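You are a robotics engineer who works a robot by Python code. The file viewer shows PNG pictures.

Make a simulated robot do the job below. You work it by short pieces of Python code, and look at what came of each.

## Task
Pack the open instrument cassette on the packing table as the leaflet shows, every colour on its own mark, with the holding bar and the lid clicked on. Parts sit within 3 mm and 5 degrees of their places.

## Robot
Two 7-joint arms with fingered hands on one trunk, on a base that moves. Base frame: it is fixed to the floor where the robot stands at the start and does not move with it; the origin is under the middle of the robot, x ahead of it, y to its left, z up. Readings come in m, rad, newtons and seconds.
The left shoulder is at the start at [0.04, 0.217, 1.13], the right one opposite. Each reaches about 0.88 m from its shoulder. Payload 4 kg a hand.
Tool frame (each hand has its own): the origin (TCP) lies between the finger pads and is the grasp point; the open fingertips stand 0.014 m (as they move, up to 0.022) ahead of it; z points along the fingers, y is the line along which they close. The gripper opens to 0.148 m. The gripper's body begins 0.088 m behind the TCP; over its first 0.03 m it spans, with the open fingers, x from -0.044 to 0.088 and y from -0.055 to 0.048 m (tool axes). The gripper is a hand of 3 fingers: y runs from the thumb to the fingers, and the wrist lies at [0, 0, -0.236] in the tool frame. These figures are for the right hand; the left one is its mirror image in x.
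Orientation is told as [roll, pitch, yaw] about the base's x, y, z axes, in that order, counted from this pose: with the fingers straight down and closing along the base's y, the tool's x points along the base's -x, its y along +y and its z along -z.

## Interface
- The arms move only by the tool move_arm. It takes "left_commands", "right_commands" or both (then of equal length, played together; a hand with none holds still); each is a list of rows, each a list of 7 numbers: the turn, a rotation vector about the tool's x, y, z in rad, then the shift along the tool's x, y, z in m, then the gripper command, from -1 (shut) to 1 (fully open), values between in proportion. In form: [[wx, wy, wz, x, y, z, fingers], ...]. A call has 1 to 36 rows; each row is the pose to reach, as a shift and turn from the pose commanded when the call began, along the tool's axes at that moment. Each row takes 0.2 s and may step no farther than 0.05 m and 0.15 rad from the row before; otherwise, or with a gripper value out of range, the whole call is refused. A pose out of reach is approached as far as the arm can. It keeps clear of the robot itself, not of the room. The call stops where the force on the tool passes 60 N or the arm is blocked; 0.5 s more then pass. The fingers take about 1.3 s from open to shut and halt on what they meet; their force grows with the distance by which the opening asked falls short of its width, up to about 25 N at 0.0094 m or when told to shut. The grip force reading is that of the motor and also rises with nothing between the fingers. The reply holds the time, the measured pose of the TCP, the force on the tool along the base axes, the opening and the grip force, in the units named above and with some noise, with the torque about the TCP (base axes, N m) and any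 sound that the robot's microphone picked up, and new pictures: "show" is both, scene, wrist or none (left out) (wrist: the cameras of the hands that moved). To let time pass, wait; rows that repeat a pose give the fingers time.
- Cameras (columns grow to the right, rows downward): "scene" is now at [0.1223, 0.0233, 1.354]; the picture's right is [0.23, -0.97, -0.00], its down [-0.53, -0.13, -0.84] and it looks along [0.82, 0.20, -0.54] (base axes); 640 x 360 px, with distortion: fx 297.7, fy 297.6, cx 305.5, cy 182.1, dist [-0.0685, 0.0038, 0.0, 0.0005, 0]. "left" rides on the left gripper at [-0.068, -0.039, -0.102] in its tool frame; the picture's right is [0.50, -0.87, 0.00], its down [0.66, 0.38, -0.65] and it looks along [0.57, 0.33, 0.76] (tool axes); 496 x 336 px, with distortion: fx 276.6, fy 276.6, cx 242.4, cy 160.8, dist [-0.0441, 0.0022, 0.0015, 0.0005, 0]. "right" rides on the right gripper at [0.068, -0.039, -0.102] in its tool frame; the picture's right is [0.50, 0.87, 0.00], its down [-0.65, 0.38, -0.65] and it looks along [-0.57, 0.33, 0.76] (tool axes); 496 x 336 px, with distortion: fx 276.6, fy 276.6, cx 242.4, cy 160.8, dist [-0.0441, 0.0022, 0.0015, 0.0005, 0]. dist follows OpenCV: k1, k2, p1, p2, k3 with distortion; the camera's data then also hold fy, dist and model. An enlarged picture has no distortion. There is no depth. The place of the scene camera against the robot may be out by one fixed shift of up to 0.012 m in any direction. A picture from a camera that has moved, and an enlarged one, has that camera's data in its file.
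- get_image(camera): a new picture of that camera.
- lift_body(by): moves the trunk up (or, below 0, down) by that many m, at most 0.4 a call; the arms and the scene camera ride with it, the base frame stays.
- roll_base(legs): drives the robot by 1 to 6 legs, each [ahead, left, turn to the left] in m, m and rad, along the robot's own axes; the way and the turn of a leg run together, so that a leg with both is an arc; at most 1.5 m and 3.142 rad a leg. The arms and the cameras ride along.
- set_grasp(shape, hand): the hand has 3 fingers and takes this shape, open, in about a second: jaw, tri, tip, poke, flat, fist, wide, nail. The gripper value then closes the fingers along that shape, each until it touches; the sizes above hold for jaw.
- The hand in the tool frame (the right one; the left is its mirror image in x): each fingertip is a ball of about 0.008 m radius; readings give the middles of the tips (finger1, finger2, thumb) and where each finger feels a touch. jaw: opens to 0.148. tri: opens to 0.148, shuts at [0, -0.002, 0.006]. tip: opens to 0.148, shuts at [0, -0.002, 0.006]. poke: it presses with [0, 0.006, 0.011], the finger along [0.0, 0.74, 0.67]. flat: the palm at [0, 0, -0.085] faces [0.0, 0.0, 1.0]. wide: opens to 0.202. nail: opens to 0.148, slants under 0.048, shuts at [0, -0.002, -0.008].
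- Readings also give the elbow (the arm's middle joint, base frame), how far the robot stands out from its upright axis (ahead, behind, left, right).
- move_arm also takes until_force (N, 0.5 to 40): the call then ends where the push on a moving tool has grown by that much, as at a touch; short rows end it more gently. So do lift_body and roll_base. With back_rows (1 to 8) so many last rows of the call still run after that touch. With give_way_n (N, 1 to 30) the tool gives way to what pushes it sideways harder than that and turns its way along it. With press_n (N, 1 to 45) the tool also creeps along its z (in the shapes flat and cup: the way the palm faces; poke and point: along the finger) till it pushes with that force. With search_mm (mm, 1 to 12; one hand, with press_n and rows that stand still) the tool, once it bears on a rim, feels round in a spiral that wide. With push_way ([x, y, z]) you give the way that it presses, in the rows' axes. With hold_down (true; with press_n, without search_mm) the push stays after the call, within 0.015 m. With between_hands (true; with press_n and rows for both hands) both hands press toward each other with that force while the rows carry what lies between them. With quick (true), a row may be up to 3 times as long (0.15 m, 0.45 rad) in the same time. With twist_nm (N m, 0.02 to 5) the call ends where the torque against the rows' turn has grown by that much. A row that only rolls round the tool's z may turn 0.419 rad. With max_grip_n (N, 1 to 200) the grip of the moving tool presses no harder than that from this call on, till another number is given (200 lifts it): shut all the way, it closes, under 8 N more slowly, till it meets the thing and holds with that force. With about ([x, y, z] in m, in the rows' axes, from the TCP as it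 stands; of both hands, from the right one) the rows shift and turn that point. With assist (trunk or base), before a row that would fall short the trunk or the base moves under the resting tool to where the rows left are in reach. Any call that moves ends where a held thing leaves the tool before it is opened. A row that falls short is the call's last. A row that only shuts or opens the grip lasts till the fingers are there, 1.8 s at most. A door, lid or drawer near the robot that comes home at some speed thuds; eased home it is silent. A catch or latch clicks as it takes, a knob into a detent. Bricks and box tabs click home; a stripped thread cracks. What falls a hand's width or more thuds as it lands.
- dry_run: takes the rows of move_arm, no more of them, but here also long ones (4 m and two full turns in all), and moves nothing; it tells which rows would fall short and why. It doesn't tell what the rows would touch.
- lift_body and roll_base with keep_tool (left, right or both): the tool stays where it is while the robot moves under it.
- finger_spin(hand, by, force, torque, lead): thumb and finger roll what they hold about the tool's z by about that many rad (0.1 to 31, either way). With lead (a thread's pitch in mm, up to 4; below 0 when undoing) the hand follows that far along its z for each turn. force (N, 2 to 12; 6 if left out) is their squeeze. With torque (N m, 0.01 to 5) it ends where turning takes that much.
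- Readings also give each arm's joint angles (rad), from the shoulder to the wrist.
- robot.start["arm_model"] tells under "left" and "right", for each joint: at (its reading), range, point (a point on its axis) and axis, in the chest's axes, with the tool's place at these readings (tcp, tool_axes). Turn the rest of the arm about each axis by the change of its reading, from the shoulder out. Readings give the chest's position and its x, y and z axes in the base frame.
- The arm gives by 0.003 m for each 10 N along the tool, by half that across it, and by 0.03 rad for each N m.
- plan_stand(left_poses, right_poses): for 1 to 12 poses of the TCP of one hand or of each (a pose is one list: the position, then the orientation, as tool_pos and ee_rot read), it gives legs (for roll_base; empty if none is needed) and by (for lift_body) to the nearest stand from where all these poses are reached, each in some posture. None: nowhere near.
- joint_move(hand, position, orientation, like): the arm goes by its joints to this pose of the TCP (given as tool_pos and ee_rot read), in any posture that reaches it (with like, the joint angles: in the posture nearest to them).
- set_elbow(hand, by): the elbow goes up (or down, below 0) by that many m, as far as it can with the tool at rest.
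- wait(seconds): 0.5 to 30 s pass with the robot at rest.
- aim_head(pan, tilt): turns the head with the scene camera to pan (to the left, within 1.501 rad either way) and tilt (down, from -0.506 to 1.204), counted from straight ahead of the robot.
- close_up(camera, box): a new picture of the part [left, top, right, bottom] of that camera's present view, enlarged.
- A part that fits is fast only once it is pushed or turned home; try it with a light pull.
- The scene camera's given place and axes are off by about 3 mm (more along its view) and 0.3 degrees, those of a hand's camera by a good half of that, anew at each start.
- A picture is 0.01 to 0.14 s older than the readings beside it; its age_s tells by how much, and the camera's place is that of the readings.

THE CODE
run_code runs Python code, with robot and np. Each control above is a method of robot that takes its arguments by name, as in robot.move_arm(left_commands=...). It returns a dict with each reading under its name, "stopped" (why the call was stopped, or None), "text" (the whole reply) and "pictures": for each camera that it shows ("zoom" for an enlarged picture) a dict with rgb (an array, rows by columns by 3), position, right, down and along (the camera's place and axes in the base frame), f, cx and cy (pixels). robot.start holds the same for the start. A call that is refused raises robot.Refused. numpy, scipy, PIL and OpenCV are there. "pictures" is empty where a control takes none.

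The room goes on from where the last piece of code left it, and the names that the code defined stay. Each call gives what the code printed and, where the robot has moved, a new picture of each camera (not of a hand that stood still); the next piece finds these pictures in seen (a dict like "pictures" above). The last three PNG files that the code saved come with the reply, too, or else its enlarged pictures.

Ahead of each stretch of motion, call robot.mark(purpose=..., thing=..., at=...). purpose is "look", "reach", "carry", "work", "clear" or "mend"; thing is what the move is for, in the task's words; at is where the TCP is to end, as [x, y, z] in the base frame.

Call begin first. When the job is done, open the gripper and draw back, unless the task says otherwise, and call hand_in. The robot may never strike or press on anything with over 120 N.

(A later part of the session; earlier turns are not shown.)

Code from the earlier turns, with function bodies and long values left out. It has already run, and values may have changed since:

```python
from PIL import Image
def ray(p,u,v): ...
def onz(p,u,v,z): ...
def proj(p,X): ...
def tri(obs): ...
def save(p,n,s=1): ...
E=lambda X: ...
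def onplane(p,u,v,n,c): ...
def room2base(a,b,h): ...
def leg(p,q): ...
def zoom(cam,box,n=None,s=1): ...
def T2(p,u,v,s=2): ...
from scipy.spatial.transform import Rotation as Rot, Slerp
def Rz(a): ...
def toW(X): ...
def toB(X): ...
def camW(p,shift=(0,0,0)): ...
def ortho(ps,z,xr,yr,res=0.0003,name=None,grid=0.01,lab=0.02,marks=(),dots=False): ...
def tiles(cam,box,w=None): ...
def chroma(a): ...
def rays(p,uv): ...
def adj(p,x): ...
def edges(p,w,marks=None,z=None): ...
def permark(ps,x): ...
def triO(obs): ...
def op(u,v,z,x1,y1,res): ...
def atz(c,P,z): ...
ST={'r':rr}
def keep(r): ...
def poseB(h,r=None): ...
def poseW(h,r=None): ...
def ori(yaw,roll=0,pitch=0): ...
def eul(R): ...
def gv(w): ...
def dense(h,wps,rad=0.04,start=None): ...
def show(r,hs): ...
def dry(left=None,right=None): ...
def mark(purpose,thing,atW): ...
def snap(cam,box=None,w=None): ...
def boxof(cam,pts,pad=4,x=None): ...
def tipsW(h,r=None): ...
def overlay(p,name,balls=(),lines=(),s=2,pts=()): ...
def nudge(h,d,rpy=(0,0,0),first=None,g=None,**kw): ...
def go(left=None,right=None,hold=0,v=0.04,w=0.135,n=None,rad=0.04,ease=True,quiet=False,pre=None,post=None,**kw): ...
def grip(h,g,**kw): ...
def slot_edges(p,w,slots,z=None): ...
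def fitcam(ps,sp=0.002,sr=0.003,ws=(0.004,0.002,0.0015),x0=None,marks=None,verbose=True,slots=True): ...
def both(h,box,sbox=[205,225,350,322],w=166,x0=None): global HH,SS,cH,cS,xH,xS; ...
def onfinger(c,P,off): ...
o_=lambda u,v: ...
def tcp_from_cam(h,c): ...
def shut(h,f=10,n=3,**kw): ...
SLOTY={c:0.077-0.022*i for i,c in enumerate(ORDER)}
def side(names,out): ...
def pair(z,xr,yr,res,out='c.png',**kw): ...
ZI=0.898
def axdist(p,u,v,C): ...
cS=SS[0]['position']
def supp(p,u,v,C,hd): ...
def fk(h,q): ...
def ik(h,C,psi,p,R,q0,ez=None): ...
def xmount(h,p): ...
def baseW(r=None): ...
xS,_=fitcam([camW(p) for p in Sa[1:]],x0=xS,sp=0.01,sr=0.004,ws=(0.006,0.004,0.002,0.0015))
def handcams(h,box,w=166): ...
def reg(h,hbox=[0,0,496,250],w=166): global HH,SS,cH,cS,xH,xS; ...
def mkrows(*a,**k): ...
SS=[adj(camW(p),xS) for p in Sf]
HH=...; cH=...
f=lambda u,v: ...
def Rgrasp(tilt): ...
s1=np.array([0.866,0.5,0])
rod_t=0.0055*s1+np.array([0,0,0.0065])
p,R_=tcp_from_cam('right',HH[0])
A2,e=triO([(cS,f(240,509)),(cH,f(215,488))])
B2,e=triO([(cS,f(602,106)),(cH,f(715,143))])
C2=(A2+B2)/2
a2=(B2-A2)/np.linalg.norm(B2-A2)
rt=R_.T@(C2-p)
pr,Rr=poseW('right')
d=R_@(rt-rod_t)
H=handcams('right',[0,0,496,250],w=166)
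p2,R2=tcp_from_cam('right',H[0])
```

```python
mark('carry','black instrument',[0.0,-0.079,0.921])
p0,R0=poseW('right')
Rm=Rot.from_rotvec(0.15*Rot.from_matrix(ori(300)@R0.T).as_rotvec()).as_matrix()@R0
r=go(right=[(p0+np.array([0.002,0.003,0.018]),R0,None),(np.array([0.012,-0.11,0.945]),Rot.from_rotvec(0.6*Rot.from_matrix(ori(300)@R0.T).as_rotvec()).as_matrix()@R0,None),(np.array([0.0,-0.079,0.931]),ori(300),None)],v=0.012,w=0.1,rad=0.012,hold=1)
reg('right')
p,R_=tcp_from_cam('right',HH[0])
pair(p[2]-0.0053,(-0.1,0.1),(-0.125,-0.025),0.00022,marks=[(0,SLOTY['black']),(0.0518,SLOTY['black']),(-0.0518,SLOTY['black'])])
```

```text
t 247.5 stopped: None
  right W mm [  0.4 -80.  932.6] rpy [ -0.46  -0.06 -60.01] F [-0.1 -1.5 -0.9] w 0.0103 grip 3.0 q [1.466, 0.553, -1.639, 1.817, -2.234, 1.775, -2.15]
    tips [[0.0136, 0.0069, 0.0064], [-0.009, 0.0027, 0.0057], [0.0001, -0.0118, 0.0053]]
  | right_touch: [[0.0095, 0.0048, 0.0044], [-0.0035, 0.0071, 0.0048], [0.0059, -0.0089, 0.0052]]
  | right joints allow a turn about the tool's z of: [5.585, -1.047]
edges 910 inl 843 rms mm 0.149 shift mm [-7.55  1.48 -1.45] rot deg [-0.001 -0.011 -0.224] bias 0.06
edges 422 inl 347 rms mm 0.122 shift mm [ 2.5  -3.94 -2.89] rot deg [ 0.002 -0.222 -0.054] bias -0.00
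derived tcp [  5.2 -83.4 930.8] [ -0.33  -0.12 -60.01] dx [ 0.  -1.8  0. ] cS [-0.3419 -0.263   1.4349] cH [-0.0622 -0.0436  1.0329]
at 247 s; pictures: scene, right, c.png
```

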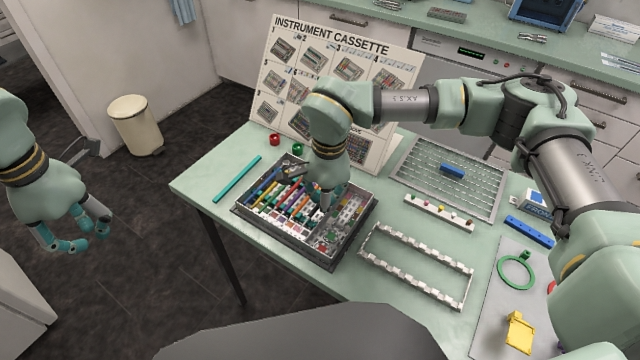

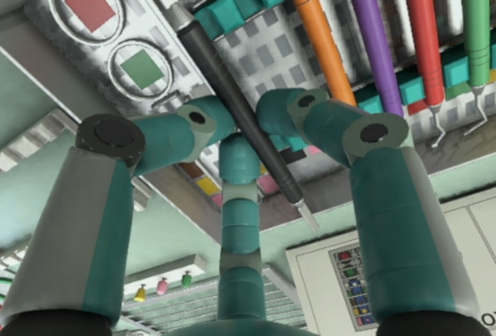

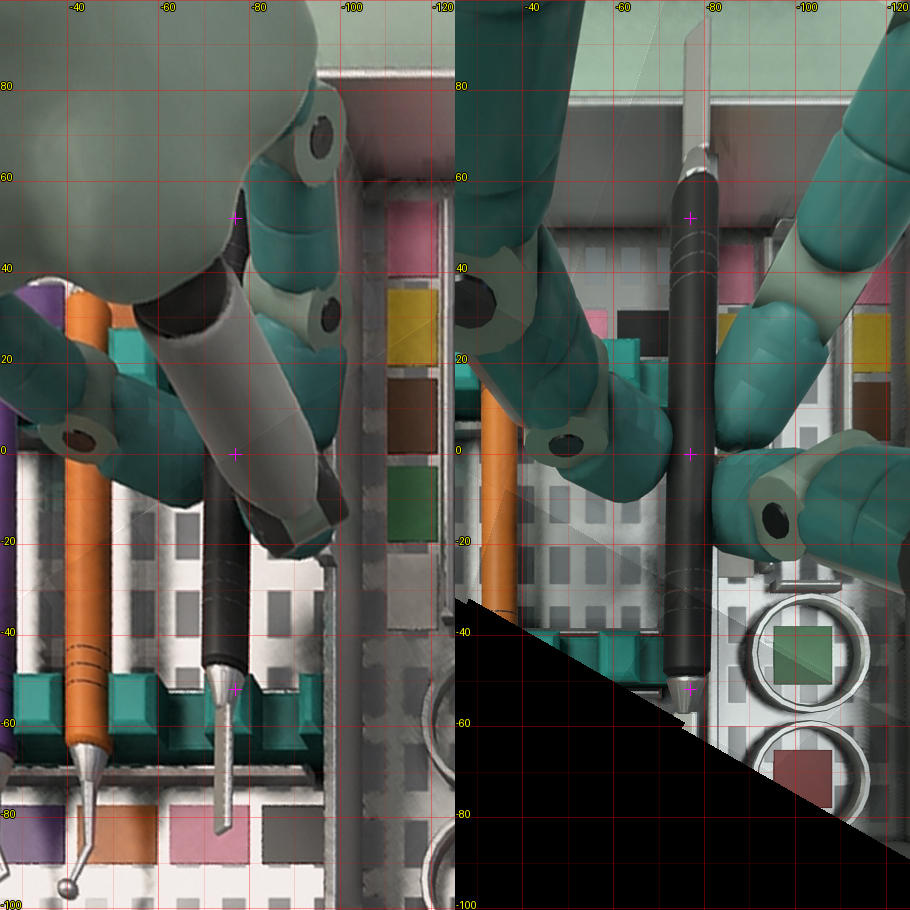

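```python
r=nudge('right',[-4.3,-0.3,-14],(0,0,1.2),first=-2,until_force=1.5,v=0.004)
reg('right')
p,R_=tcp_from_cam('right',HH[0])
pair(p[2]-0.0053,(-0.1,0.1),(-0.125,-0.025),0.00022,marks=[(0,SLOTY['black']),(0.0518,SLOTY['black']),(-0.0518,SLOTY['black'])])
```

```text
t 249.3 stopped: stopped in row 6 (right hand): the force on the tool changed by as much as was asked; the commanded pose now lies on the row's line, as far along as the tool got
  right W mm [ -4.2 -81.9 921.1] rpy [ -0.57  -0.11 -58.92] F [ 0.3 -0.1  0.1] w 0.0101 grip 2.8 q [1.447, 0.546, -1.651, 1.824, -2.246, 1.756, -2.142]
    tips [[0.0136, 0.0069, 0.0064], [-0.0081, 0.0028, 0.0049], [0.0001, -0.0118, 0.0053]]
  | right_touch: [[0.0091, 0.0042, 0.0054], [-0.0031, 0.0058, 0.0046], [0.0057, -0.0088, 0.0052]]
  | right joints allow a turn about the tool's z of: [5.585, -1.047]
  | stopped in row 6 (right hand): the force on the tool changed by as much as was asked; the commanded pose now lies on the row's line, as far along as the tool got
edges 879 inl 829 rms mm 0.147 shift mm [-7.61  1.2  -1.6 ] rot deg [ 0.029 -0.021 -0.206] bias 0.05
edges 368 inl 317 rms mm 0.114 shift mm [ 2.74 -3.54 -1.83] rot deg [ 0.139 -0.157  0.055] bias -0.00
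derived tcp [ -0.6 -84.  919.2] [ -0.34  -0.11 -58.87] dx [ 0.2 -1.4  1.1] cS [-0.3419 -0.2633  1.4348] cH [-0.0687 -0.0454  1.0213]
at 249 s; pictures: scene, right, c.png
```

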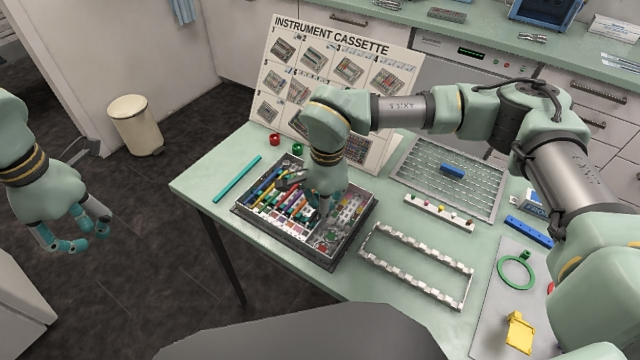

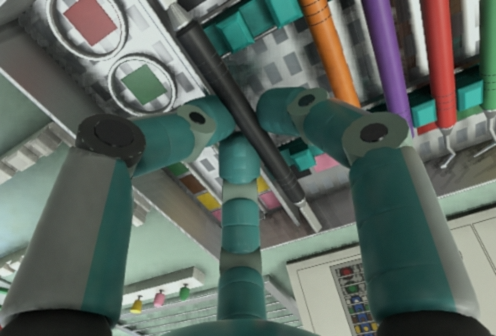

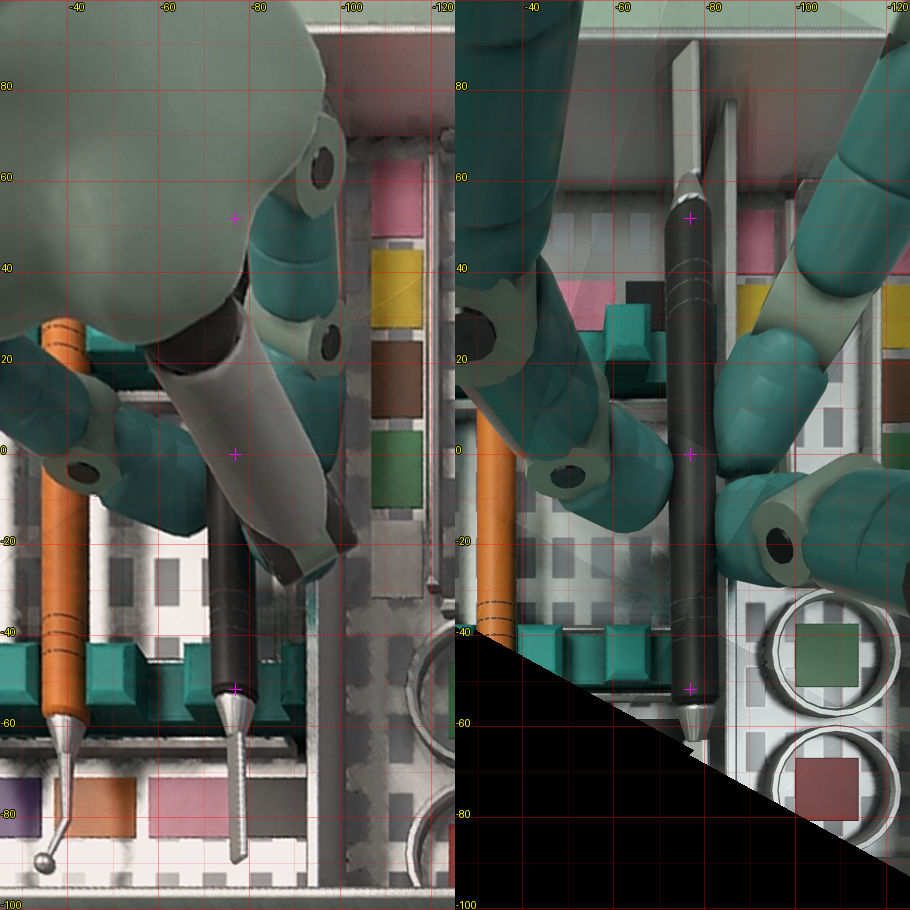

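```python
mark('clear','black instrument',[-0.004,-0.082,0.921])
r=grip('right',gv(0.0215))
reg('right')
pair(ZI,(-0.1,0.1),(-0.125,-0.025),0.00022,marks=[(0,SLOTY['black']),(0.0518,SLOTY['black']),(-0.0518,SLOTY['black'])])
```

```text
t 250.6 stopped: None
  right W mm [ -4.7 -80.3 922.6] rpy [ -0.52  -0.06 -58.8 ] F [-2.3  0.9  3.3] w 0.0221 grip 0.0 q [1.449, 0.546, -1.651, 1.822, -2.244, 1.756, -2.145]
    tips [[0.0158, 0.0101, 0.0055], [-0.0142, 0.0078, 0.0042], [-0.0006, -0.0194, 0.0057]]
  | left_mean force: [0.12, -0.02, -0.12]
  | right_mean force: [0.62, -0.51, 1.39]
  | right_touch: [-, [-0.013, 0.0055, 0.0136], -]
  | right joints allow a turn about the tool's z of: [5.585, -1.047]
edges 876 inl 819 rms mm 0.142 shift mm [-7.73  1.59 -1.32] rot deg [-0.013 -0.023 -0.215] bias 0.06
edges 414 inl 354 rms mm 0.107 shift mm [ 3.03 -3.37 -3.26] rot deg [ 0.215 -0.246 -0.04 ] bias 0.00
derived tcp [ -1.1 -83.3 920.6] [ -0.36  -0.05 -58.83] dx [ 0.5 -1.3 -0.4] cS [-0.3432 -0.2629  1.4352] cH [-0.0692 -0.0449  1.0227]
at 251 s; pictures: scene, right, c.png
```

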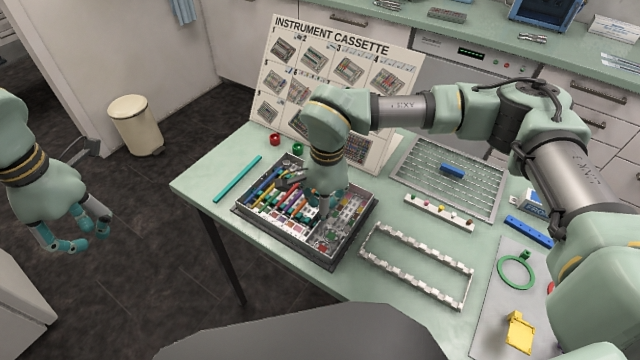

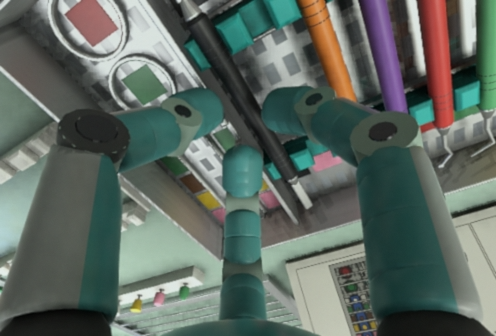

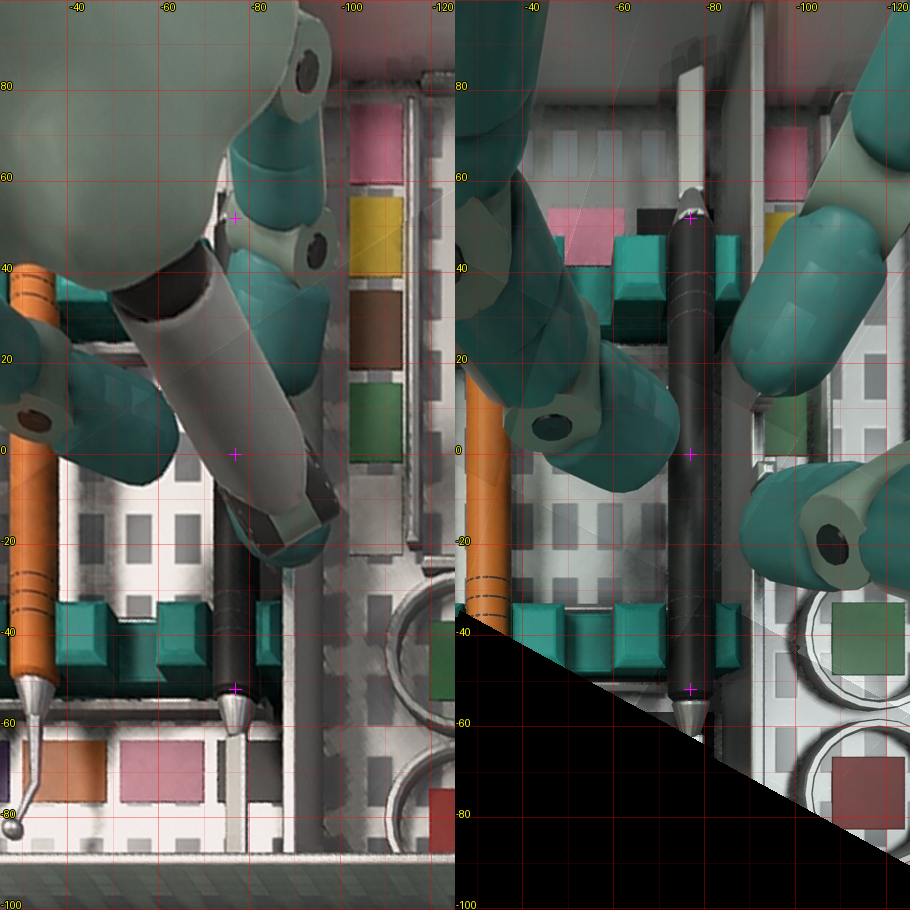

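```python
def rotv(ps,z,xr,yr,res,name,marks=()):
    ortho(ps,z,xr,yr,res,name,grid=0.005,lab=0.01,marks=marks)
ortho(HH,0.9028,(-0.065,0.095),(-0.087,-0.067),0.00013,'t1.png',grid=0.005,lab=0.01)
ortho(SS,0.9028,(-0.065,0.095),(-0.087,-0.022),0.00013,'t2.png',grid=0.005,lab=0.01)
side(['t1.png','t2.png'],'c.png')
im=np.array(Image.open('c.png'));im=(255*(im/255.)**0.6).astype(np.uint8);Image.fromarray(im).save('c.png')
```

```text
at 251 s; pictures: c.png
```

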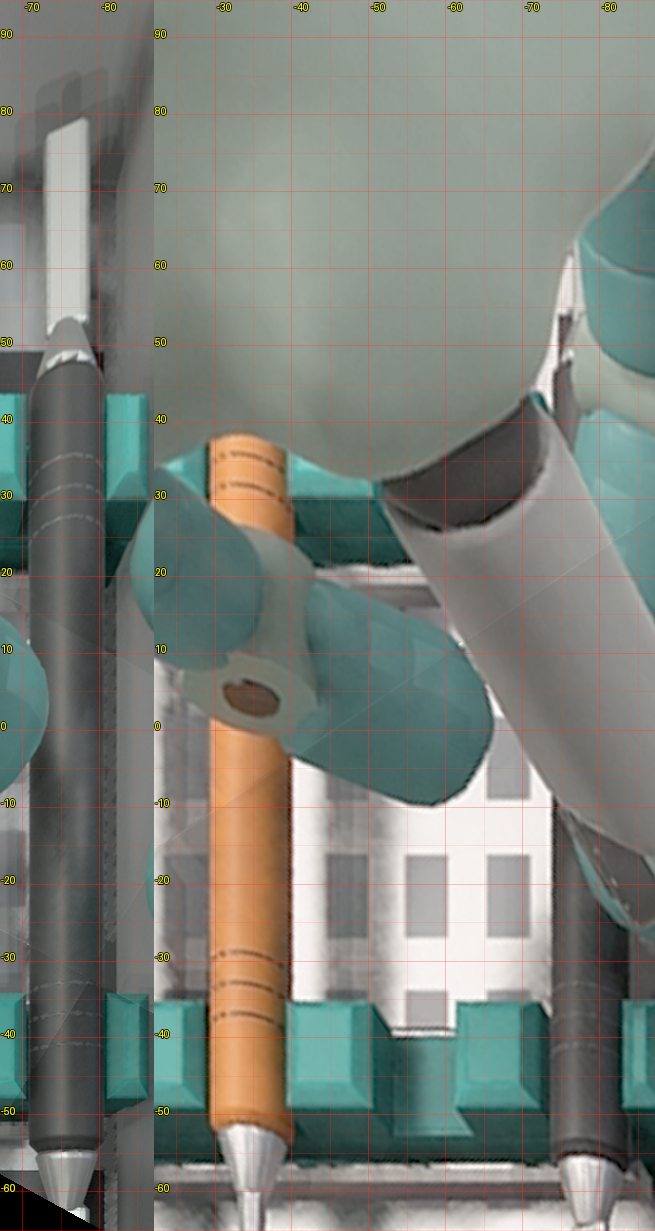

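```python
mark('mend','black instrument',[-0.002,-0.0925,0.917])
p0,R0=poseW('right');pd,_=tcp_from_cam('right',HH[0])
t1=pd+R0@np.array(ST['r']['right_fingertips'][0]);print(t1*1e3)
dy=-0.077-t1[1]
r=go(right=[(p0+np.array([0,0.2*dy,0.002]),R0,None),(p0+np.array([0,dy,0.001]),R0,None),(p0+np.array([0,dy,-0.008]),R0,None)],v=0.004,rad=0.001,until_force=1.5)
def blackX():
    reg('right')
    ortho(HH,0.9028,(-0.065,0.095),(-0.107,-0.047),0.00016,'c.png',grid=0.005,lab=0.01)
    im=np.array(Image.open('c.png'));im=(255*(im/255.)**0.6).astype(np.uint8);Image.fromarray(im).save('c.png')
blackX()
```

```text
[ -0.725  -64.5691 914.9547]
t 251.7 stopped: stopped in row 3 (right hand): the force on the tool changed by as much as was asked; the commanded pose now lies on the row's line, as far along as the tool got
  right W mm [ -5.2 -82.3 923.4] rpy [ -0.57  -0.11 -58.92] F [1.  0.2 0.3] w 0.0212 grip 0.1 q [1.452, 0.546, -1.651, 1.827, -2.243, 1.758, -2.14]
    tips [[0.0158, 0.0101, 0.0055], [-0.0167, 0.0098, 0.0064], [-0.0006, -0.0194, 0.0057]]
  | right joints allow a turn about the tool's z of: [5.585, -1.047]
  | stopped in row 3 (right hand): the force on the tool changed by as much as was asked; the commanded pose now lies on the row's line, as far along as the tool got
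edges 878 inl 828 rms mm 0.145 shift mm [-7.43  1.24 -1.33] rot deg [ 0.017  0.005 -0.218] bias 0.06
edges 419 inl 355 rms mm 0.109 shift mm [ 2.38 -2.22 -2.93] rot deg [ 0.116 -0.181  0.152] bias -0.00
derived tcp [ -1.1 -84.1 921.6] [ -0.37  -0.1  -58.91] dx [-0.1 -0.1 -0. ] cS [-0.342  -0.2629  1.4351] cH [-0.0691 -0.0455  1.0238]
at 252 s; pictures: scene, c.png
```

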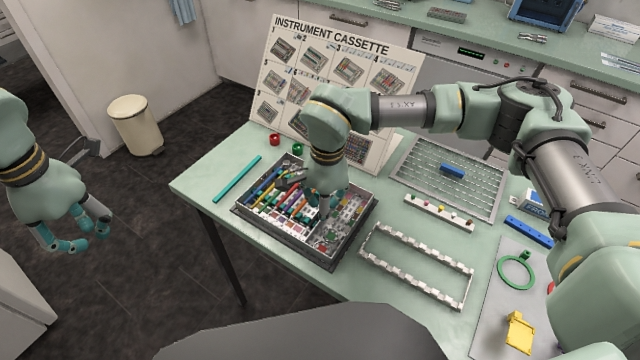

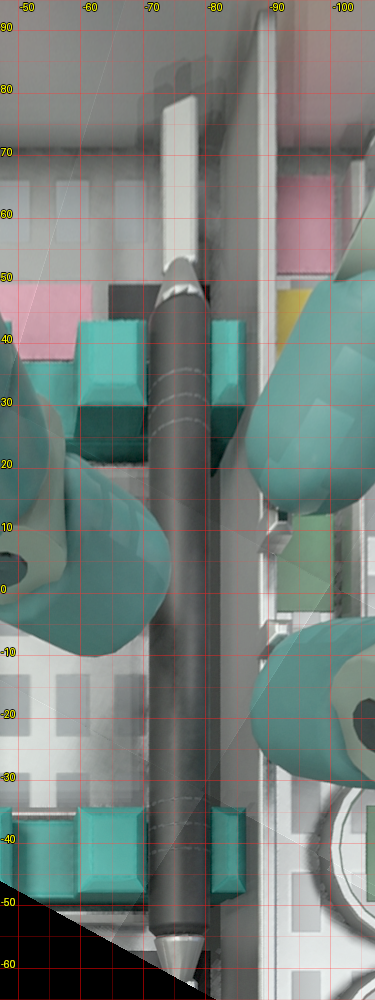

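```python
p0,R0=poseW('right');pd,_=tcp_from_cam('right',HH[0])
t1=pd+R0@np.array(ST['r']['right_fingertips'][0]);print(t1*1e3)
dy=-0.077-t1[1]
r=go(right=[(p0+np.array([0,dy,0.0]),R0,None),(p0+np.array([0,dy,-0.008]),R0,None)],v=0.004,rad=0.001,until_force=1.5)
blackX()
```

```text
[ -0.6122 -65.357  916.0068]
t 253.8 stopped: stopped in row 7 (right hand): the force on the tool changed by as much as was asked; the commanded pose now lies on the row's line, as far along as the tool got
  right W mm [ -4.2 -91.5 917.8] rpy [ -0.57  -0.06 -58.92] F [0.1 0.4 1.6] w 0.0213 grip 0.0 q [1.442, 0.572, -1.658, 1.857, -2.253, 1.745, -2.129]
    tips [[0.0162, 0.0086, 0.0067], [-0.0167, 0.0098, 0.0064], [-0.0006, -0.0194, 0.0057]]
  | right_touch: [[0.0147, 0.0091, 0.0152], -, -]
  | right joints allow a turn about the tool's z of: [5.585, -1.047]
  | stopped in row 7 (right hand): the force on the tool changed by as much as was asked; the commanded pose now lies on the row's line, as far along as the tool got
edges 729 inl 672 rms mm 0.146 shift mm [-7.77  1.72 -1.21] rot deg [-0.022 -0.02  -0.22 ] bias 0.06
edges 413 inl 389 rms mm 0.120 shift mm [ 2.02 -3.25 -3.2 ] rot deg [ 0.114 -0.221  0.069] bias -0.02
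derived tcp [  0.2 -94.3 916.2] [ -0.38  -0.03 -58.91] dx [-0.5 -1.1 -0.3] cS [-0.3422 -0.2628  1.4352] cH [-0.0678 -0.0558  1.0184]
at 254 s; pictures: scene, right, c.png
```

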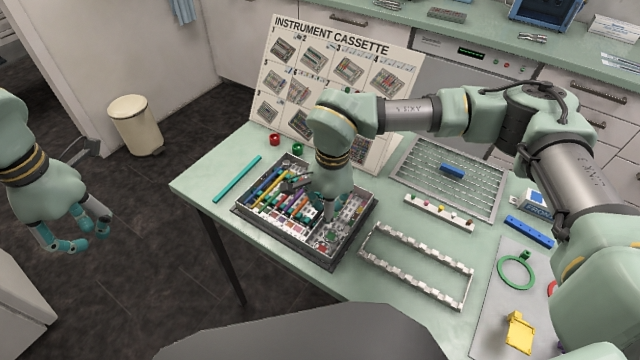

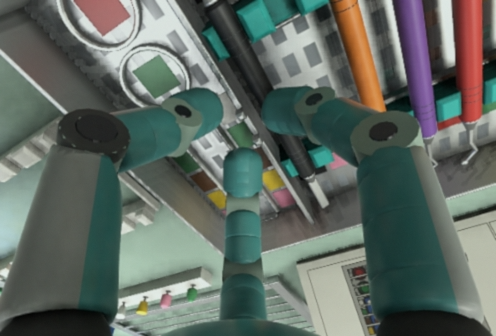

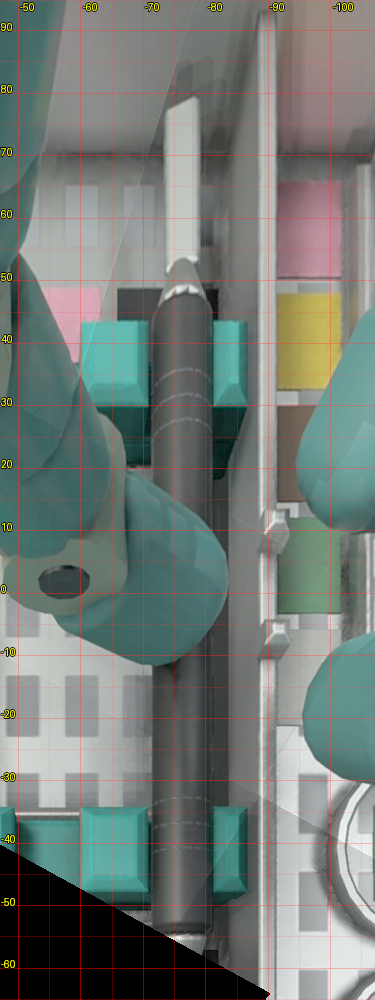

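```python
r=nudge('right',[3.0,0,0],v=0.001,hold=1)
blackX()
```

```text
t 255.0 stopped: None
  right W mm [ -1.1 -90.8 917.2] rpy [ -0.57  -0.06 -58.92] F [-0.3  0.5  0.4] w 0.0213 grip 0.1 q [1.443, 0.574, -1.66, 1.848, -2.25, 1.744, -2.138]
    tips [[0.0157, 0.01, 0.0055], [-0.0167, 0.0098, 0.0064], [-0.0006, -0.0194, 0.0057]]
  | right_touch: [[0.0171, 0.0057, 0.0152], -, -]
  | right joints allow a turn about the tool's z of: [5.585, -1.047]
edges 728 inl 684 rms mm 0.146 shift mm [-7.75  1.66 -1.31] rot deg [-0.014 -0.028 -0.211] bias 0.06
edges 425 inl 400 rms mm 0.124 shift mm [ 3.55 -3.25 -1.76] rot deg [ 0.129 -0.185  0.092] bias -0.01
derived tcp [  3.1 -93.7 915.9] [ -0.39  -0.05 -58.88] dx [ 1.  -1.1  1.2] cS [-0.3422 -0.2629  1.4351] cH [-0.0649 -0.0552  1.0181]
at 255 s; pictures: scene, right, c.png
```

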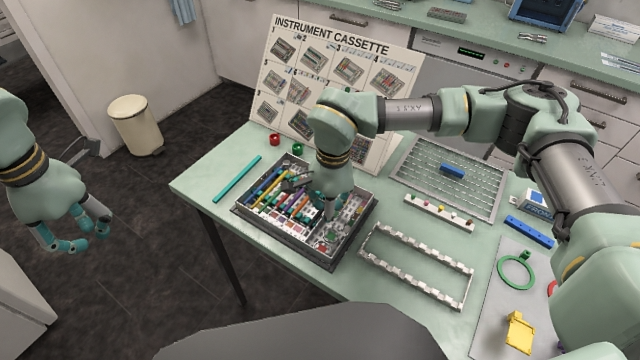

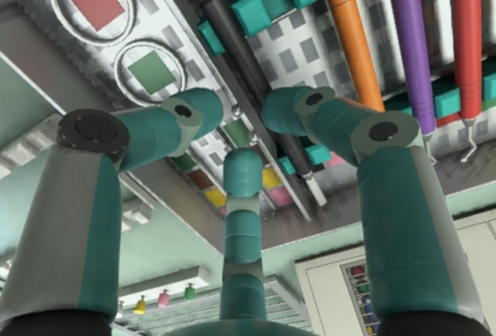

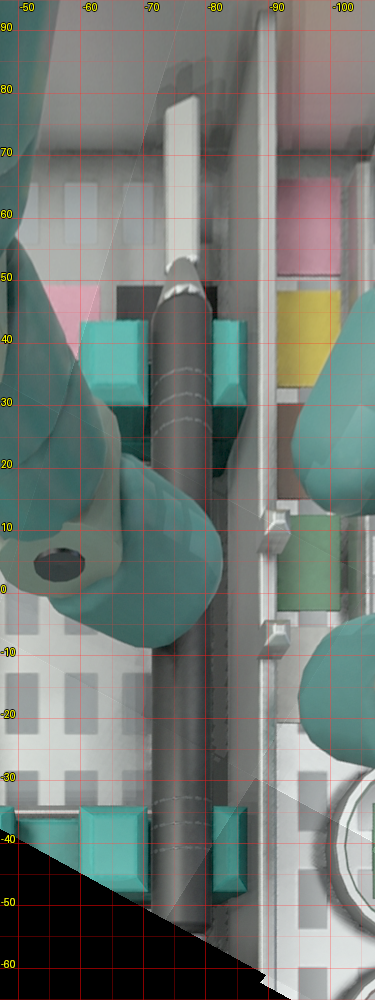

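```python
p0,R0=poseW('right');pd,_=tcp_from_cam('right',HH[0]);off=pd-p0
R1=ori(-44);f1=np.array([0.016,0.0093,0.006])
pt=np.array([-0.0655,-0.077,0.9105])-R1@f1-off;print(pt*1e3,off*1e3)
r=go(right=[(p0+np.array([-0.002,0,0.005]),R0,None),(pt+np.array([0,0,0.005]),R1,None)],v=0.012,rad=0.002)
reg('right',[0,0,496,300]);pd,Rd=tcp_from_cam('right',HH[0]);print('f1',(pd+Rd@np.array(ST['r']['right_fingertips'][0]))*1e3)
pair(0.9028,(-0.1,0.06),(-0.125,-0.035),0.0002)
```

```text
[-64.6172 -91.9618 917.7593] [ 4.1663 -2.8426 -1.2593]
t 257.1 stopped: None
  right W mm [-64.8 -92.2 924.3] rpy [  0.    -0.06 -44.13] F [ 1.  -0.2  0.1] w 0.0213 grip 0.0 q [1.47, 0.489, -1.696, 1.997, -2.269, 1.747, -2.162]
    tips [[0.0157, 0.01, 0.0055], [-0.0167, 0.0098, 0.0064], [-0.0006, -0.0194, 0.0057]]
  | right joints allow a turn about the tool's z of: [5.585, -1.047]
edges 663 inl 609 rms mm 0.149 shift mm [-7.92  1.64 -1.56] rot deg [-0.011 -0.051 -0.216] bias 0.04
edges 459 inl 420 rms mm 0.121 shift mm [ 2.31 -2.27 -1.79] rot deg [ 0.176 -0.188  0.072] bias -0.01
derived tcp [-61.1 -94.  922.4] [  0.17  -0.1  -44.08] dx [-0.7 -0.9  1.1] cS [-0.3427 -0.2628  1.4348] cH [-0.1374 -0.0748  1.0241]
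f1 [-65.3977 -75.8526 916.8572]
at 257 s; pictures: scene, right, c.png
```

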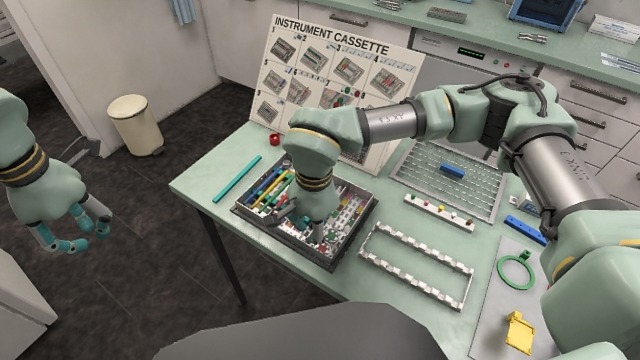

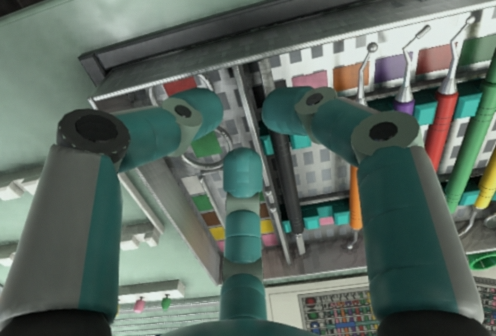

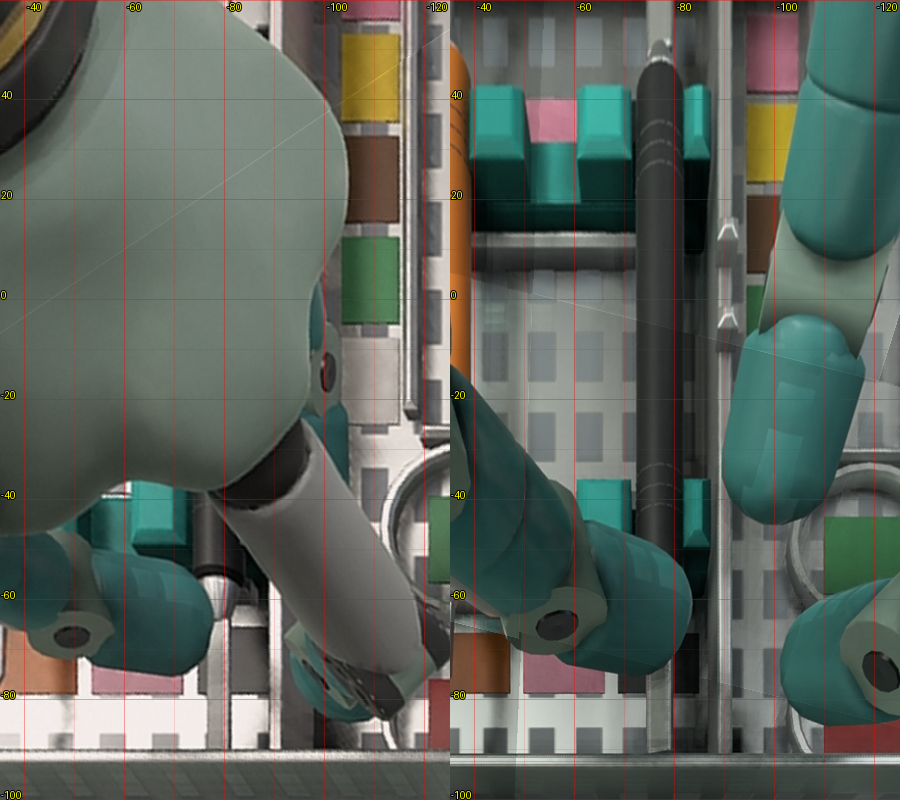

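```python
r=nudge('right',[0,-0.7,-11],until_force=1.2,v=0.004)
def blk():
    reg('right',[0,0,496,300]);pd,Rd=tcp_from_cam('right',HH[0]);print('f1',(pd+Rd@np.array(ST['r']['right_fingertips'][0]))*1e3)
    ortho(HH,0.9028,(-0.095,0.06),(-0.117,-0.047),0.00016,'c.png',grid=0.005,lab=0.01)
    im=np.array(Image.open('c.png'));im=(255*(im/255.)**0.6).astype(np.uint8);Image.fromarray(im).save('c.png')
blk()
```

```text
t 258.5 stopped: None
  right W mm [-64.1 -94.6 912.3] rpy [  0.    -0.06 -44.13] F [ 0.1 -0.4  0.3] w 0.0213 grip 0.1 q [1.449, 0.49, -1.709, 1.991, -2.285, 1.73, -2.155]
    tips [[0.0157, 0.01, 0.0055], [-0.0167, 0.0098, 0.0064], [-0.0006, -0.0194, 0.0057]]
  | right joints allow a turn about the tool's z of: [5.585, -1.047]
edges 638 inl 569 rms mm 0.154 shift mm [-8.35  1.6  -1.87] rot deg [-0.01  -0.089 -0.22 ] bias 0.05
edges 428 inl 408 rms mm 0.115 shift mm [ 2.68 -1.48 -1.75] rot deg [ 0.132 -0.163  0.046] bias -0.01
derived tcp [-60.5 -95.2 911. ] [  0.17  -0.08 -44.13] dx [-0.3 -0.1  1.1] cS [-0.3431 -0.2628  1.4345] cH [-0.1367 -0.076   1.0128]
f1 [-64.7572 -77.1079 905.4694]
at 259 s; pictures: scene, right, c.png
```

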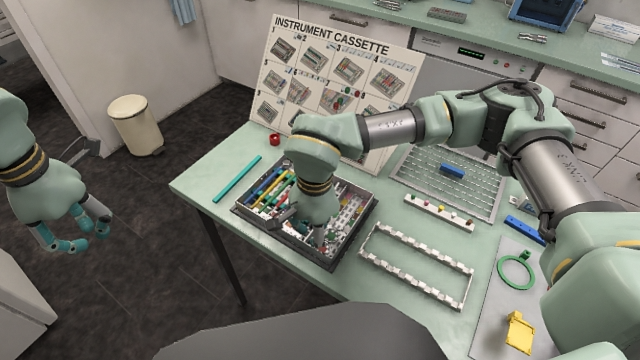

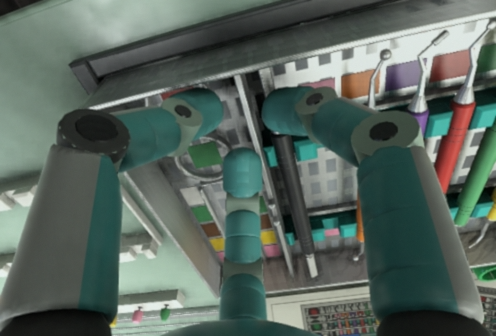

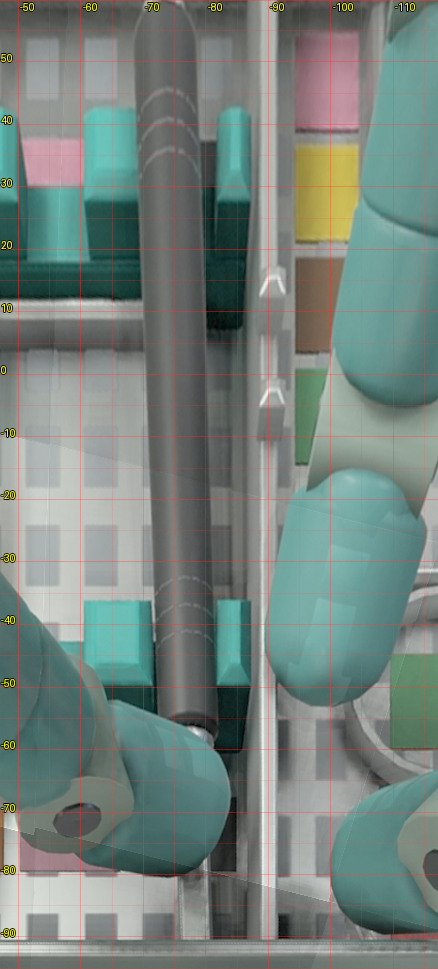

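```python
r=nudge('right',[4,0.5,2.2],until_force=3,v=0.0012)
blk()
```

```text
t 260.3 stopped: None
  right W mm [-62.1 -93.5 914.8] rpy [  0.    -0.06 -44.19] F [-0.1 -0.6 -0.1] w 0.0213 grip 0.0 q [1.454, 0.496, -1.707, 1.984, -2.278, 1.73, -2.168]
    tips [[0.0157, 0.01, 0.0055], [-0.0167, 0.0098, 0.0064], [-0.0006, -0.0194, 0.0057]]
  | right_touch: [[0.0168, 0.0063, 0.0146], -, -]
  | right joints allow a turn about the tool's z of: [5.585, -1.047]
edges 669 inl 596 rms mm 0.151 shift mm [-8.11  1.67 -1.9 ] rot deg [-0.013 -0.075 -0.216] bias 0.04
edges 436 inl 406 rms mm 0.111 shift mm [ 2.05 -3.03 -2.9 ] rot deg [ 0.125 -0.068  0.058] bias -0.01
derived tcp [-56.6 -94.9 913.2] [  0.16  -0.06 -44.16] dx [-0.9 -1.7 -0. ] cS [-0.3427 -0.2628  1.4345] cH [-0.1328 -0.0756  1.015 ]
f1 [-60.8954 -76.7319 907.6878]
at 260 s; pictures: scene, right, c.png
```

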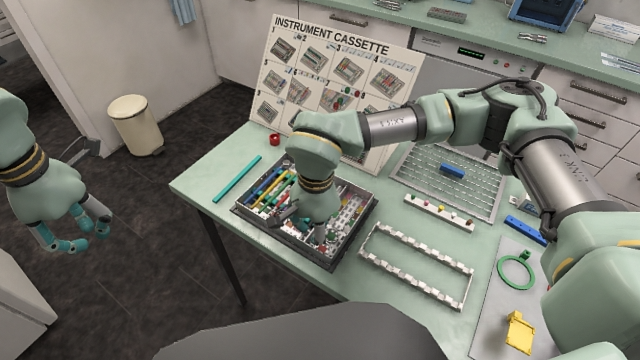

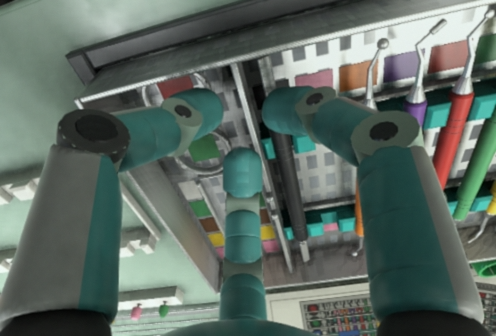

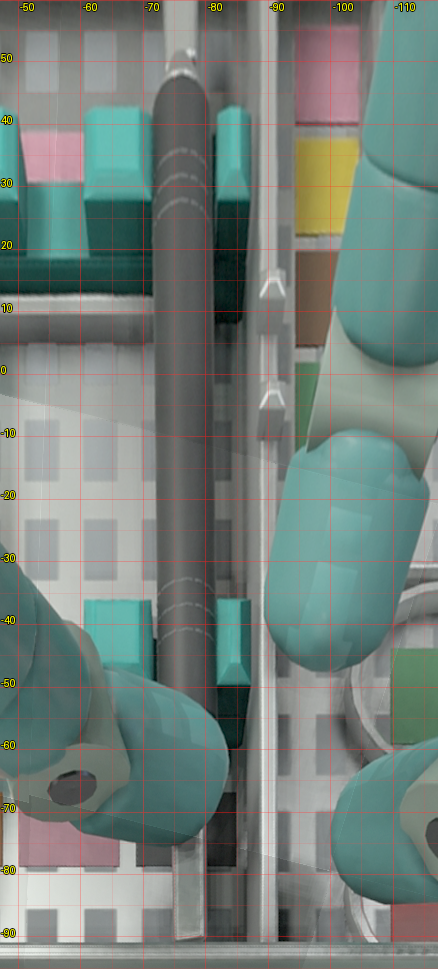

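```python
r=nudge('right',[3,0,0],until_force=3,v=0.001)
blk()
```

```text
t 261.7 stopped: None
  right W mm [-58.9 -93.2 914.2] rpy [  0.    -0.06 -44.13] F [-0.1  0.5 -0.3] w 0.0213 grip 0.0 q [1.457, 0.497, -1.707, 1.977, -2.272, 1.726, -2.178]
    tips [[0.0161, 0.0087, 0.0056], [-0.0167, 0.0098, 0.0064], [-0.0006, -0.0194, 0.0057]]
  | right joints allow a turn about the tool's z of: [5.585, -1.047]
edges 677 inl 630 rms mm 0.151 shift mm [-8.33  1.55 -1.98] rot deg [ 0.002 -0.091 -0.218] bias 0.04
edges 435 inl 411 rms mm 0.118 shift mm [ 3.63 -2.21 -2.23] rot deg [ 0.145 -0.192  0.066] bias -0.01
derived tcp [-54.2 -94.  913.8] [  0.15  -0.07 -44.15] dx [ 0.6 -0.8  0.7] cS [-0.3431 -0.2629  1.4344] cH [-0.1304 -0.0747  1.0156]
f1 [-59.681  -76.5074 908.1662]
at 262 s; pictures: scene, c.png
```

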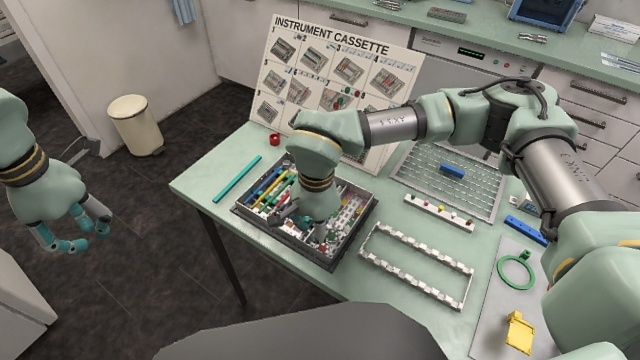

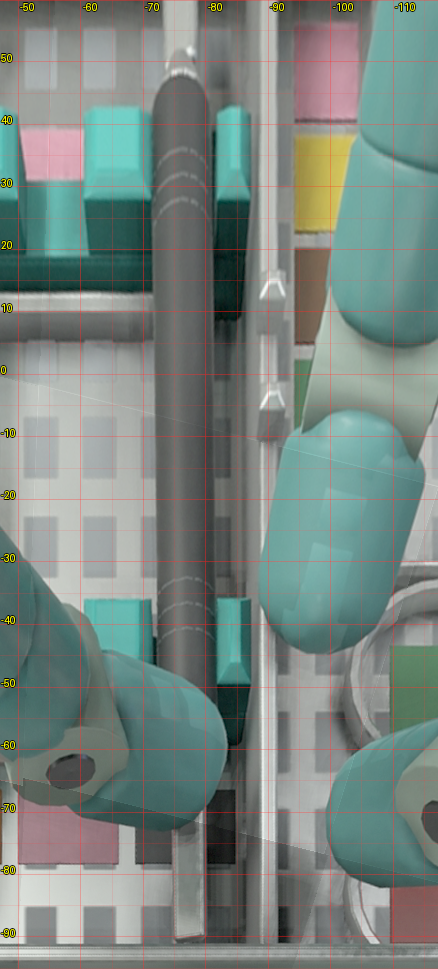

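```python
r=nudge('right',[2.5,0,-0.3],until_force=3,v=0.001)
blk()
```

```text
t 263.2 stopped: None
  right W mm [-55.2 -93.4 914.4] rpy [  0.    -0.06 -44.13] F [0.6 0.4 0.6] w 0.0221 grip 0.1 q [1.456, 0.504, -1.709, 1.974, -2.272, 1.723, -2.183]
    tips [[0.0172, 0.0105, 0.0068], [-0.0167, 0.0098, 0.0064], [-0.0006, -0.0194, 0.0057]]
  | right_touch: [[0.0132, 0.0129, 0.014], -, -]
  | right joints allow a turn about the tool's z of: [5.585, -1.047]
edges 661 inl 593 rms mm 0.146 shift mm [-8.18  1.83 -1.93] rot deg [-0.015 -0.085 -0.226] bias 0.05
edges 436 inl 416 rms mm 0.112 shift mm [ 3.64 -2.53 -1.76] rot deg [ 0.103 -0.256  0.01 ] bias -0.01
derived tcp [-51.6 -94.6 912.7] [  0.16  -0.04 -44.13] dx [ 0.7 -1.2  1.1] cS [-0.3429 -0.2626  1.4345] cH [-0.1278 -0.0754  1.0145]
f1 [-56.5842 -75.1202 905.9187]
at 263 s; pictures: scene, c.png
```

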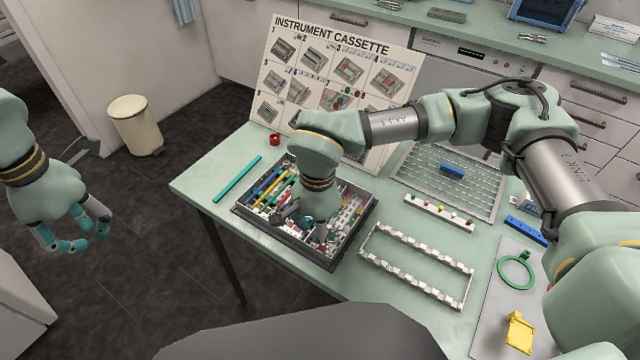

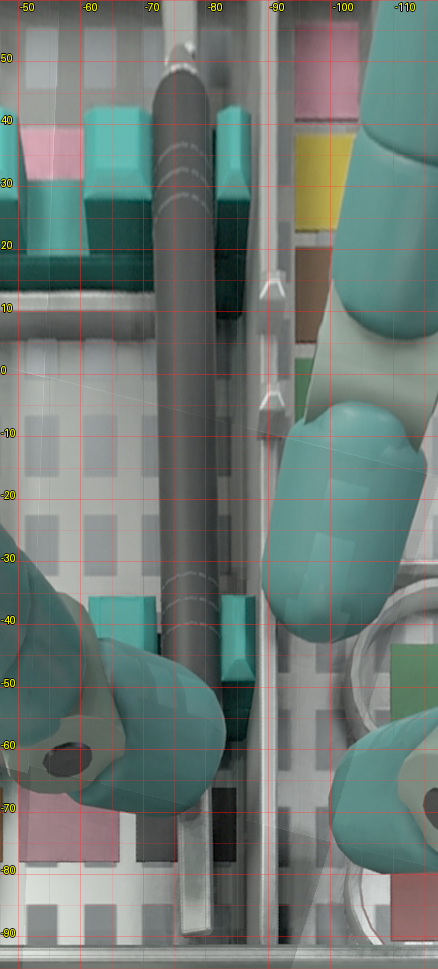

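```python
r=nudge('right',[2.0,0.2,0],until_force=4,v=0.001)
blk()
```

```text
t 264.3 stopped: None
  right W mm [-53.3 -92.1 913.8] rpy [ -0.11  -0.06 -44.13] F [-0.  -0.3  0.6] w 0.0214 grip 0.1 q [1.457, 0.506, -1.71, 1.967, -2.269, 1.721, -2.192]
    tips [[0.0158, 0.0089, 0.0055], [-0.0167, 0.0098, 0.0064], [-0.0006, -0.0194, 0.0057]]
  | right_touch: [[0.0127, 0.0134, 0.0153], -, -]
  | right joints allow a turn about the tool's z of: [5.585, -0.873]
edges 669 inl 604 rms mm 0.146 shift mm [-7.98  1.89 -1.58] rot deg [-0.027 -0.056 -0.231] bias 0.04
edges 443 inl 422 rms mm 0.117 shift mm [ 2.93 -2.02 -2.01] rot deg [ 0.118 -0.17  -0.058] bias -0.02
derived tcp [-48.9 -93.9 912.5] [  0.14  -0.05 -44.14] dx [-0.1 -0.6  0.9] cS [-0.3427 -0.2626  1.4348] cH [-0.1251 -0.0747  1.0144]
f1 [-54.0385 -76.5509 907.0541]
at 264 s; pictures: scene, c.png
```

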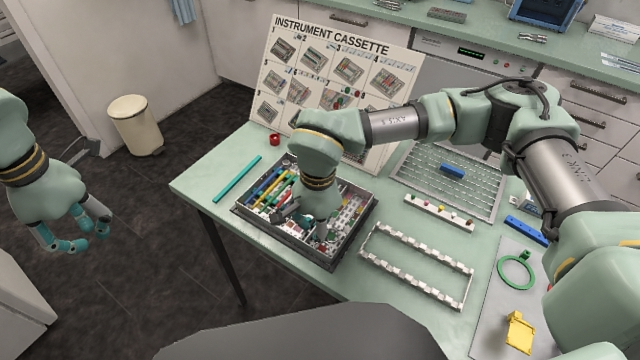

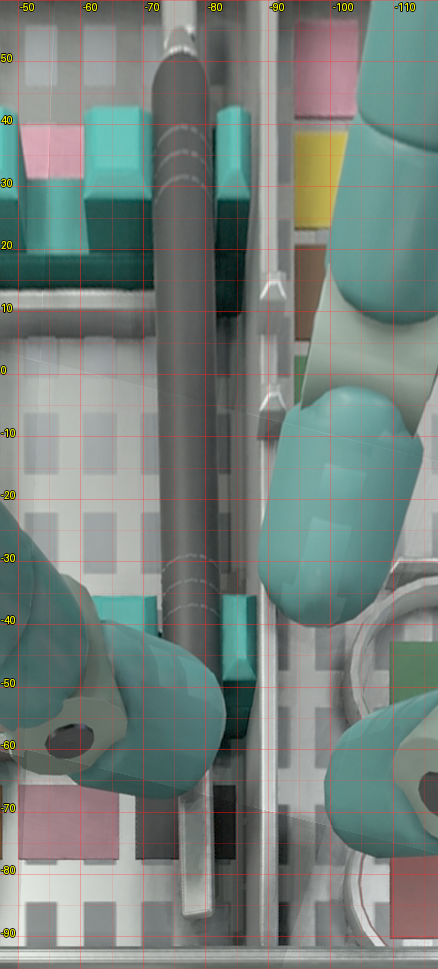

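```python
sb=boxof('scene',[[x,y,0.885] for x in(0.33,0.42) for y in(-0.47,-0.69)],pad=0)
S2=[adj(camW(q),xS) for q in snap('scene',sb)]
ortho(S2,0.8844,(0.30,0.43),(-0.70,-0.46),0.00025,'a.png')
p0,R0=poseW('right')
for X in (0.383,):
    wp=[(p0+np.array([-0.002,0,0.03]),R0,None),(np.array([0.1,-0.2,0.98]),ori(270),None),(np.array([0.25,-0.42,0.98]),ori(200),None),(np.array([X,-0.577,0.96]),ori(150),None),(np.array([X,-0.577,0.894]),ori(150),None)]
    r=dry(right=wp)
```

```text
26 every row is in reach
right fingertips at the last pose, as now bent (base frame): [[0.608, 0.916, 0.888], [0.631, 0.892, 0.888], [0.598, 0.885, 0.888]]
at 264 s; pictures: scene, a.png
```

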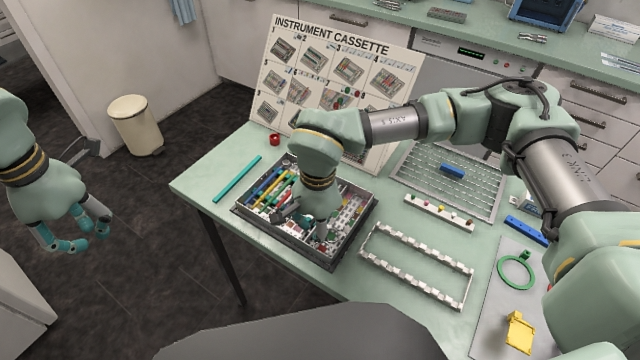

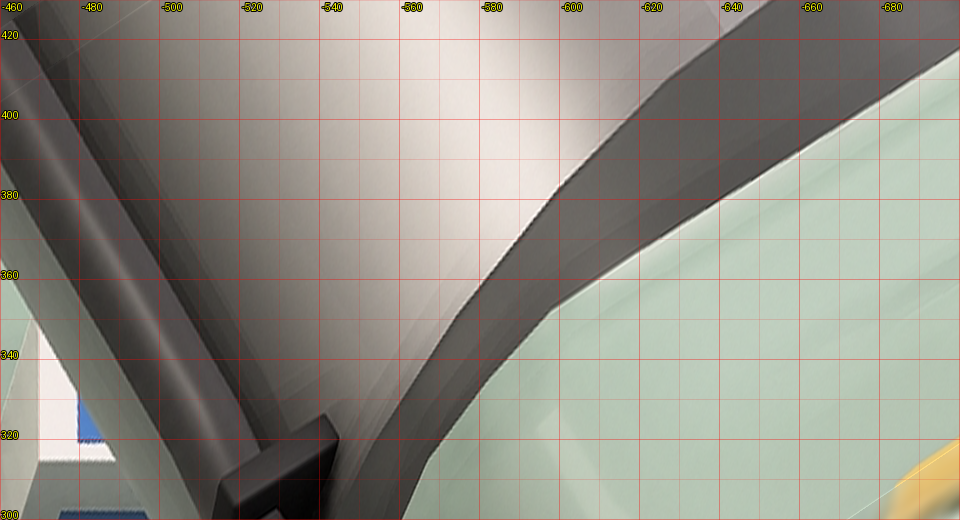

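```python
p0,R0=poseW('right')
wp=[(p0+np.array([-0.003,0,0.025]),R0,None),(np.array([0.03,-0.17,0.975]),ori(305),None),(np.array([0.31,-0.50,0.975]),ori(275),None),(np.array([0.381,-0.574,0.96]),ori(270),None),(np.array([0.381,-0.574,0.925]),ori(270),None)]
r=dry(right=wp+[(np.array([0.385,-0.574,0.892]),ori(270),None)])
r=dry(right=wp+[(np.array([0.381,-0.574,0.95]),ori(270),None),(np.array([0.0,-0.06,0.94]),ori(180),None),(np.array([0.0,-0.06,0.91]),ori(180),None)]) if False else None
```

```text
21 right hand would fall short: row 16, 17, 18, 19, 20, 21 (row 16: joint 3, 7 at its end (1 is at the shoulder); short by 0.024 m and 0.017 rad; another posture of the arm reaches the last pose; with assist the robot looks for a place from which the rows are in reach)
right fingertips at the last pose, as now bent (base frame): [[0.596, 0.883, 0.886], [0.605, 0.915, 0.886], [0.628, 0.89, 0.886]]
at 264 s; pictures: scene
```

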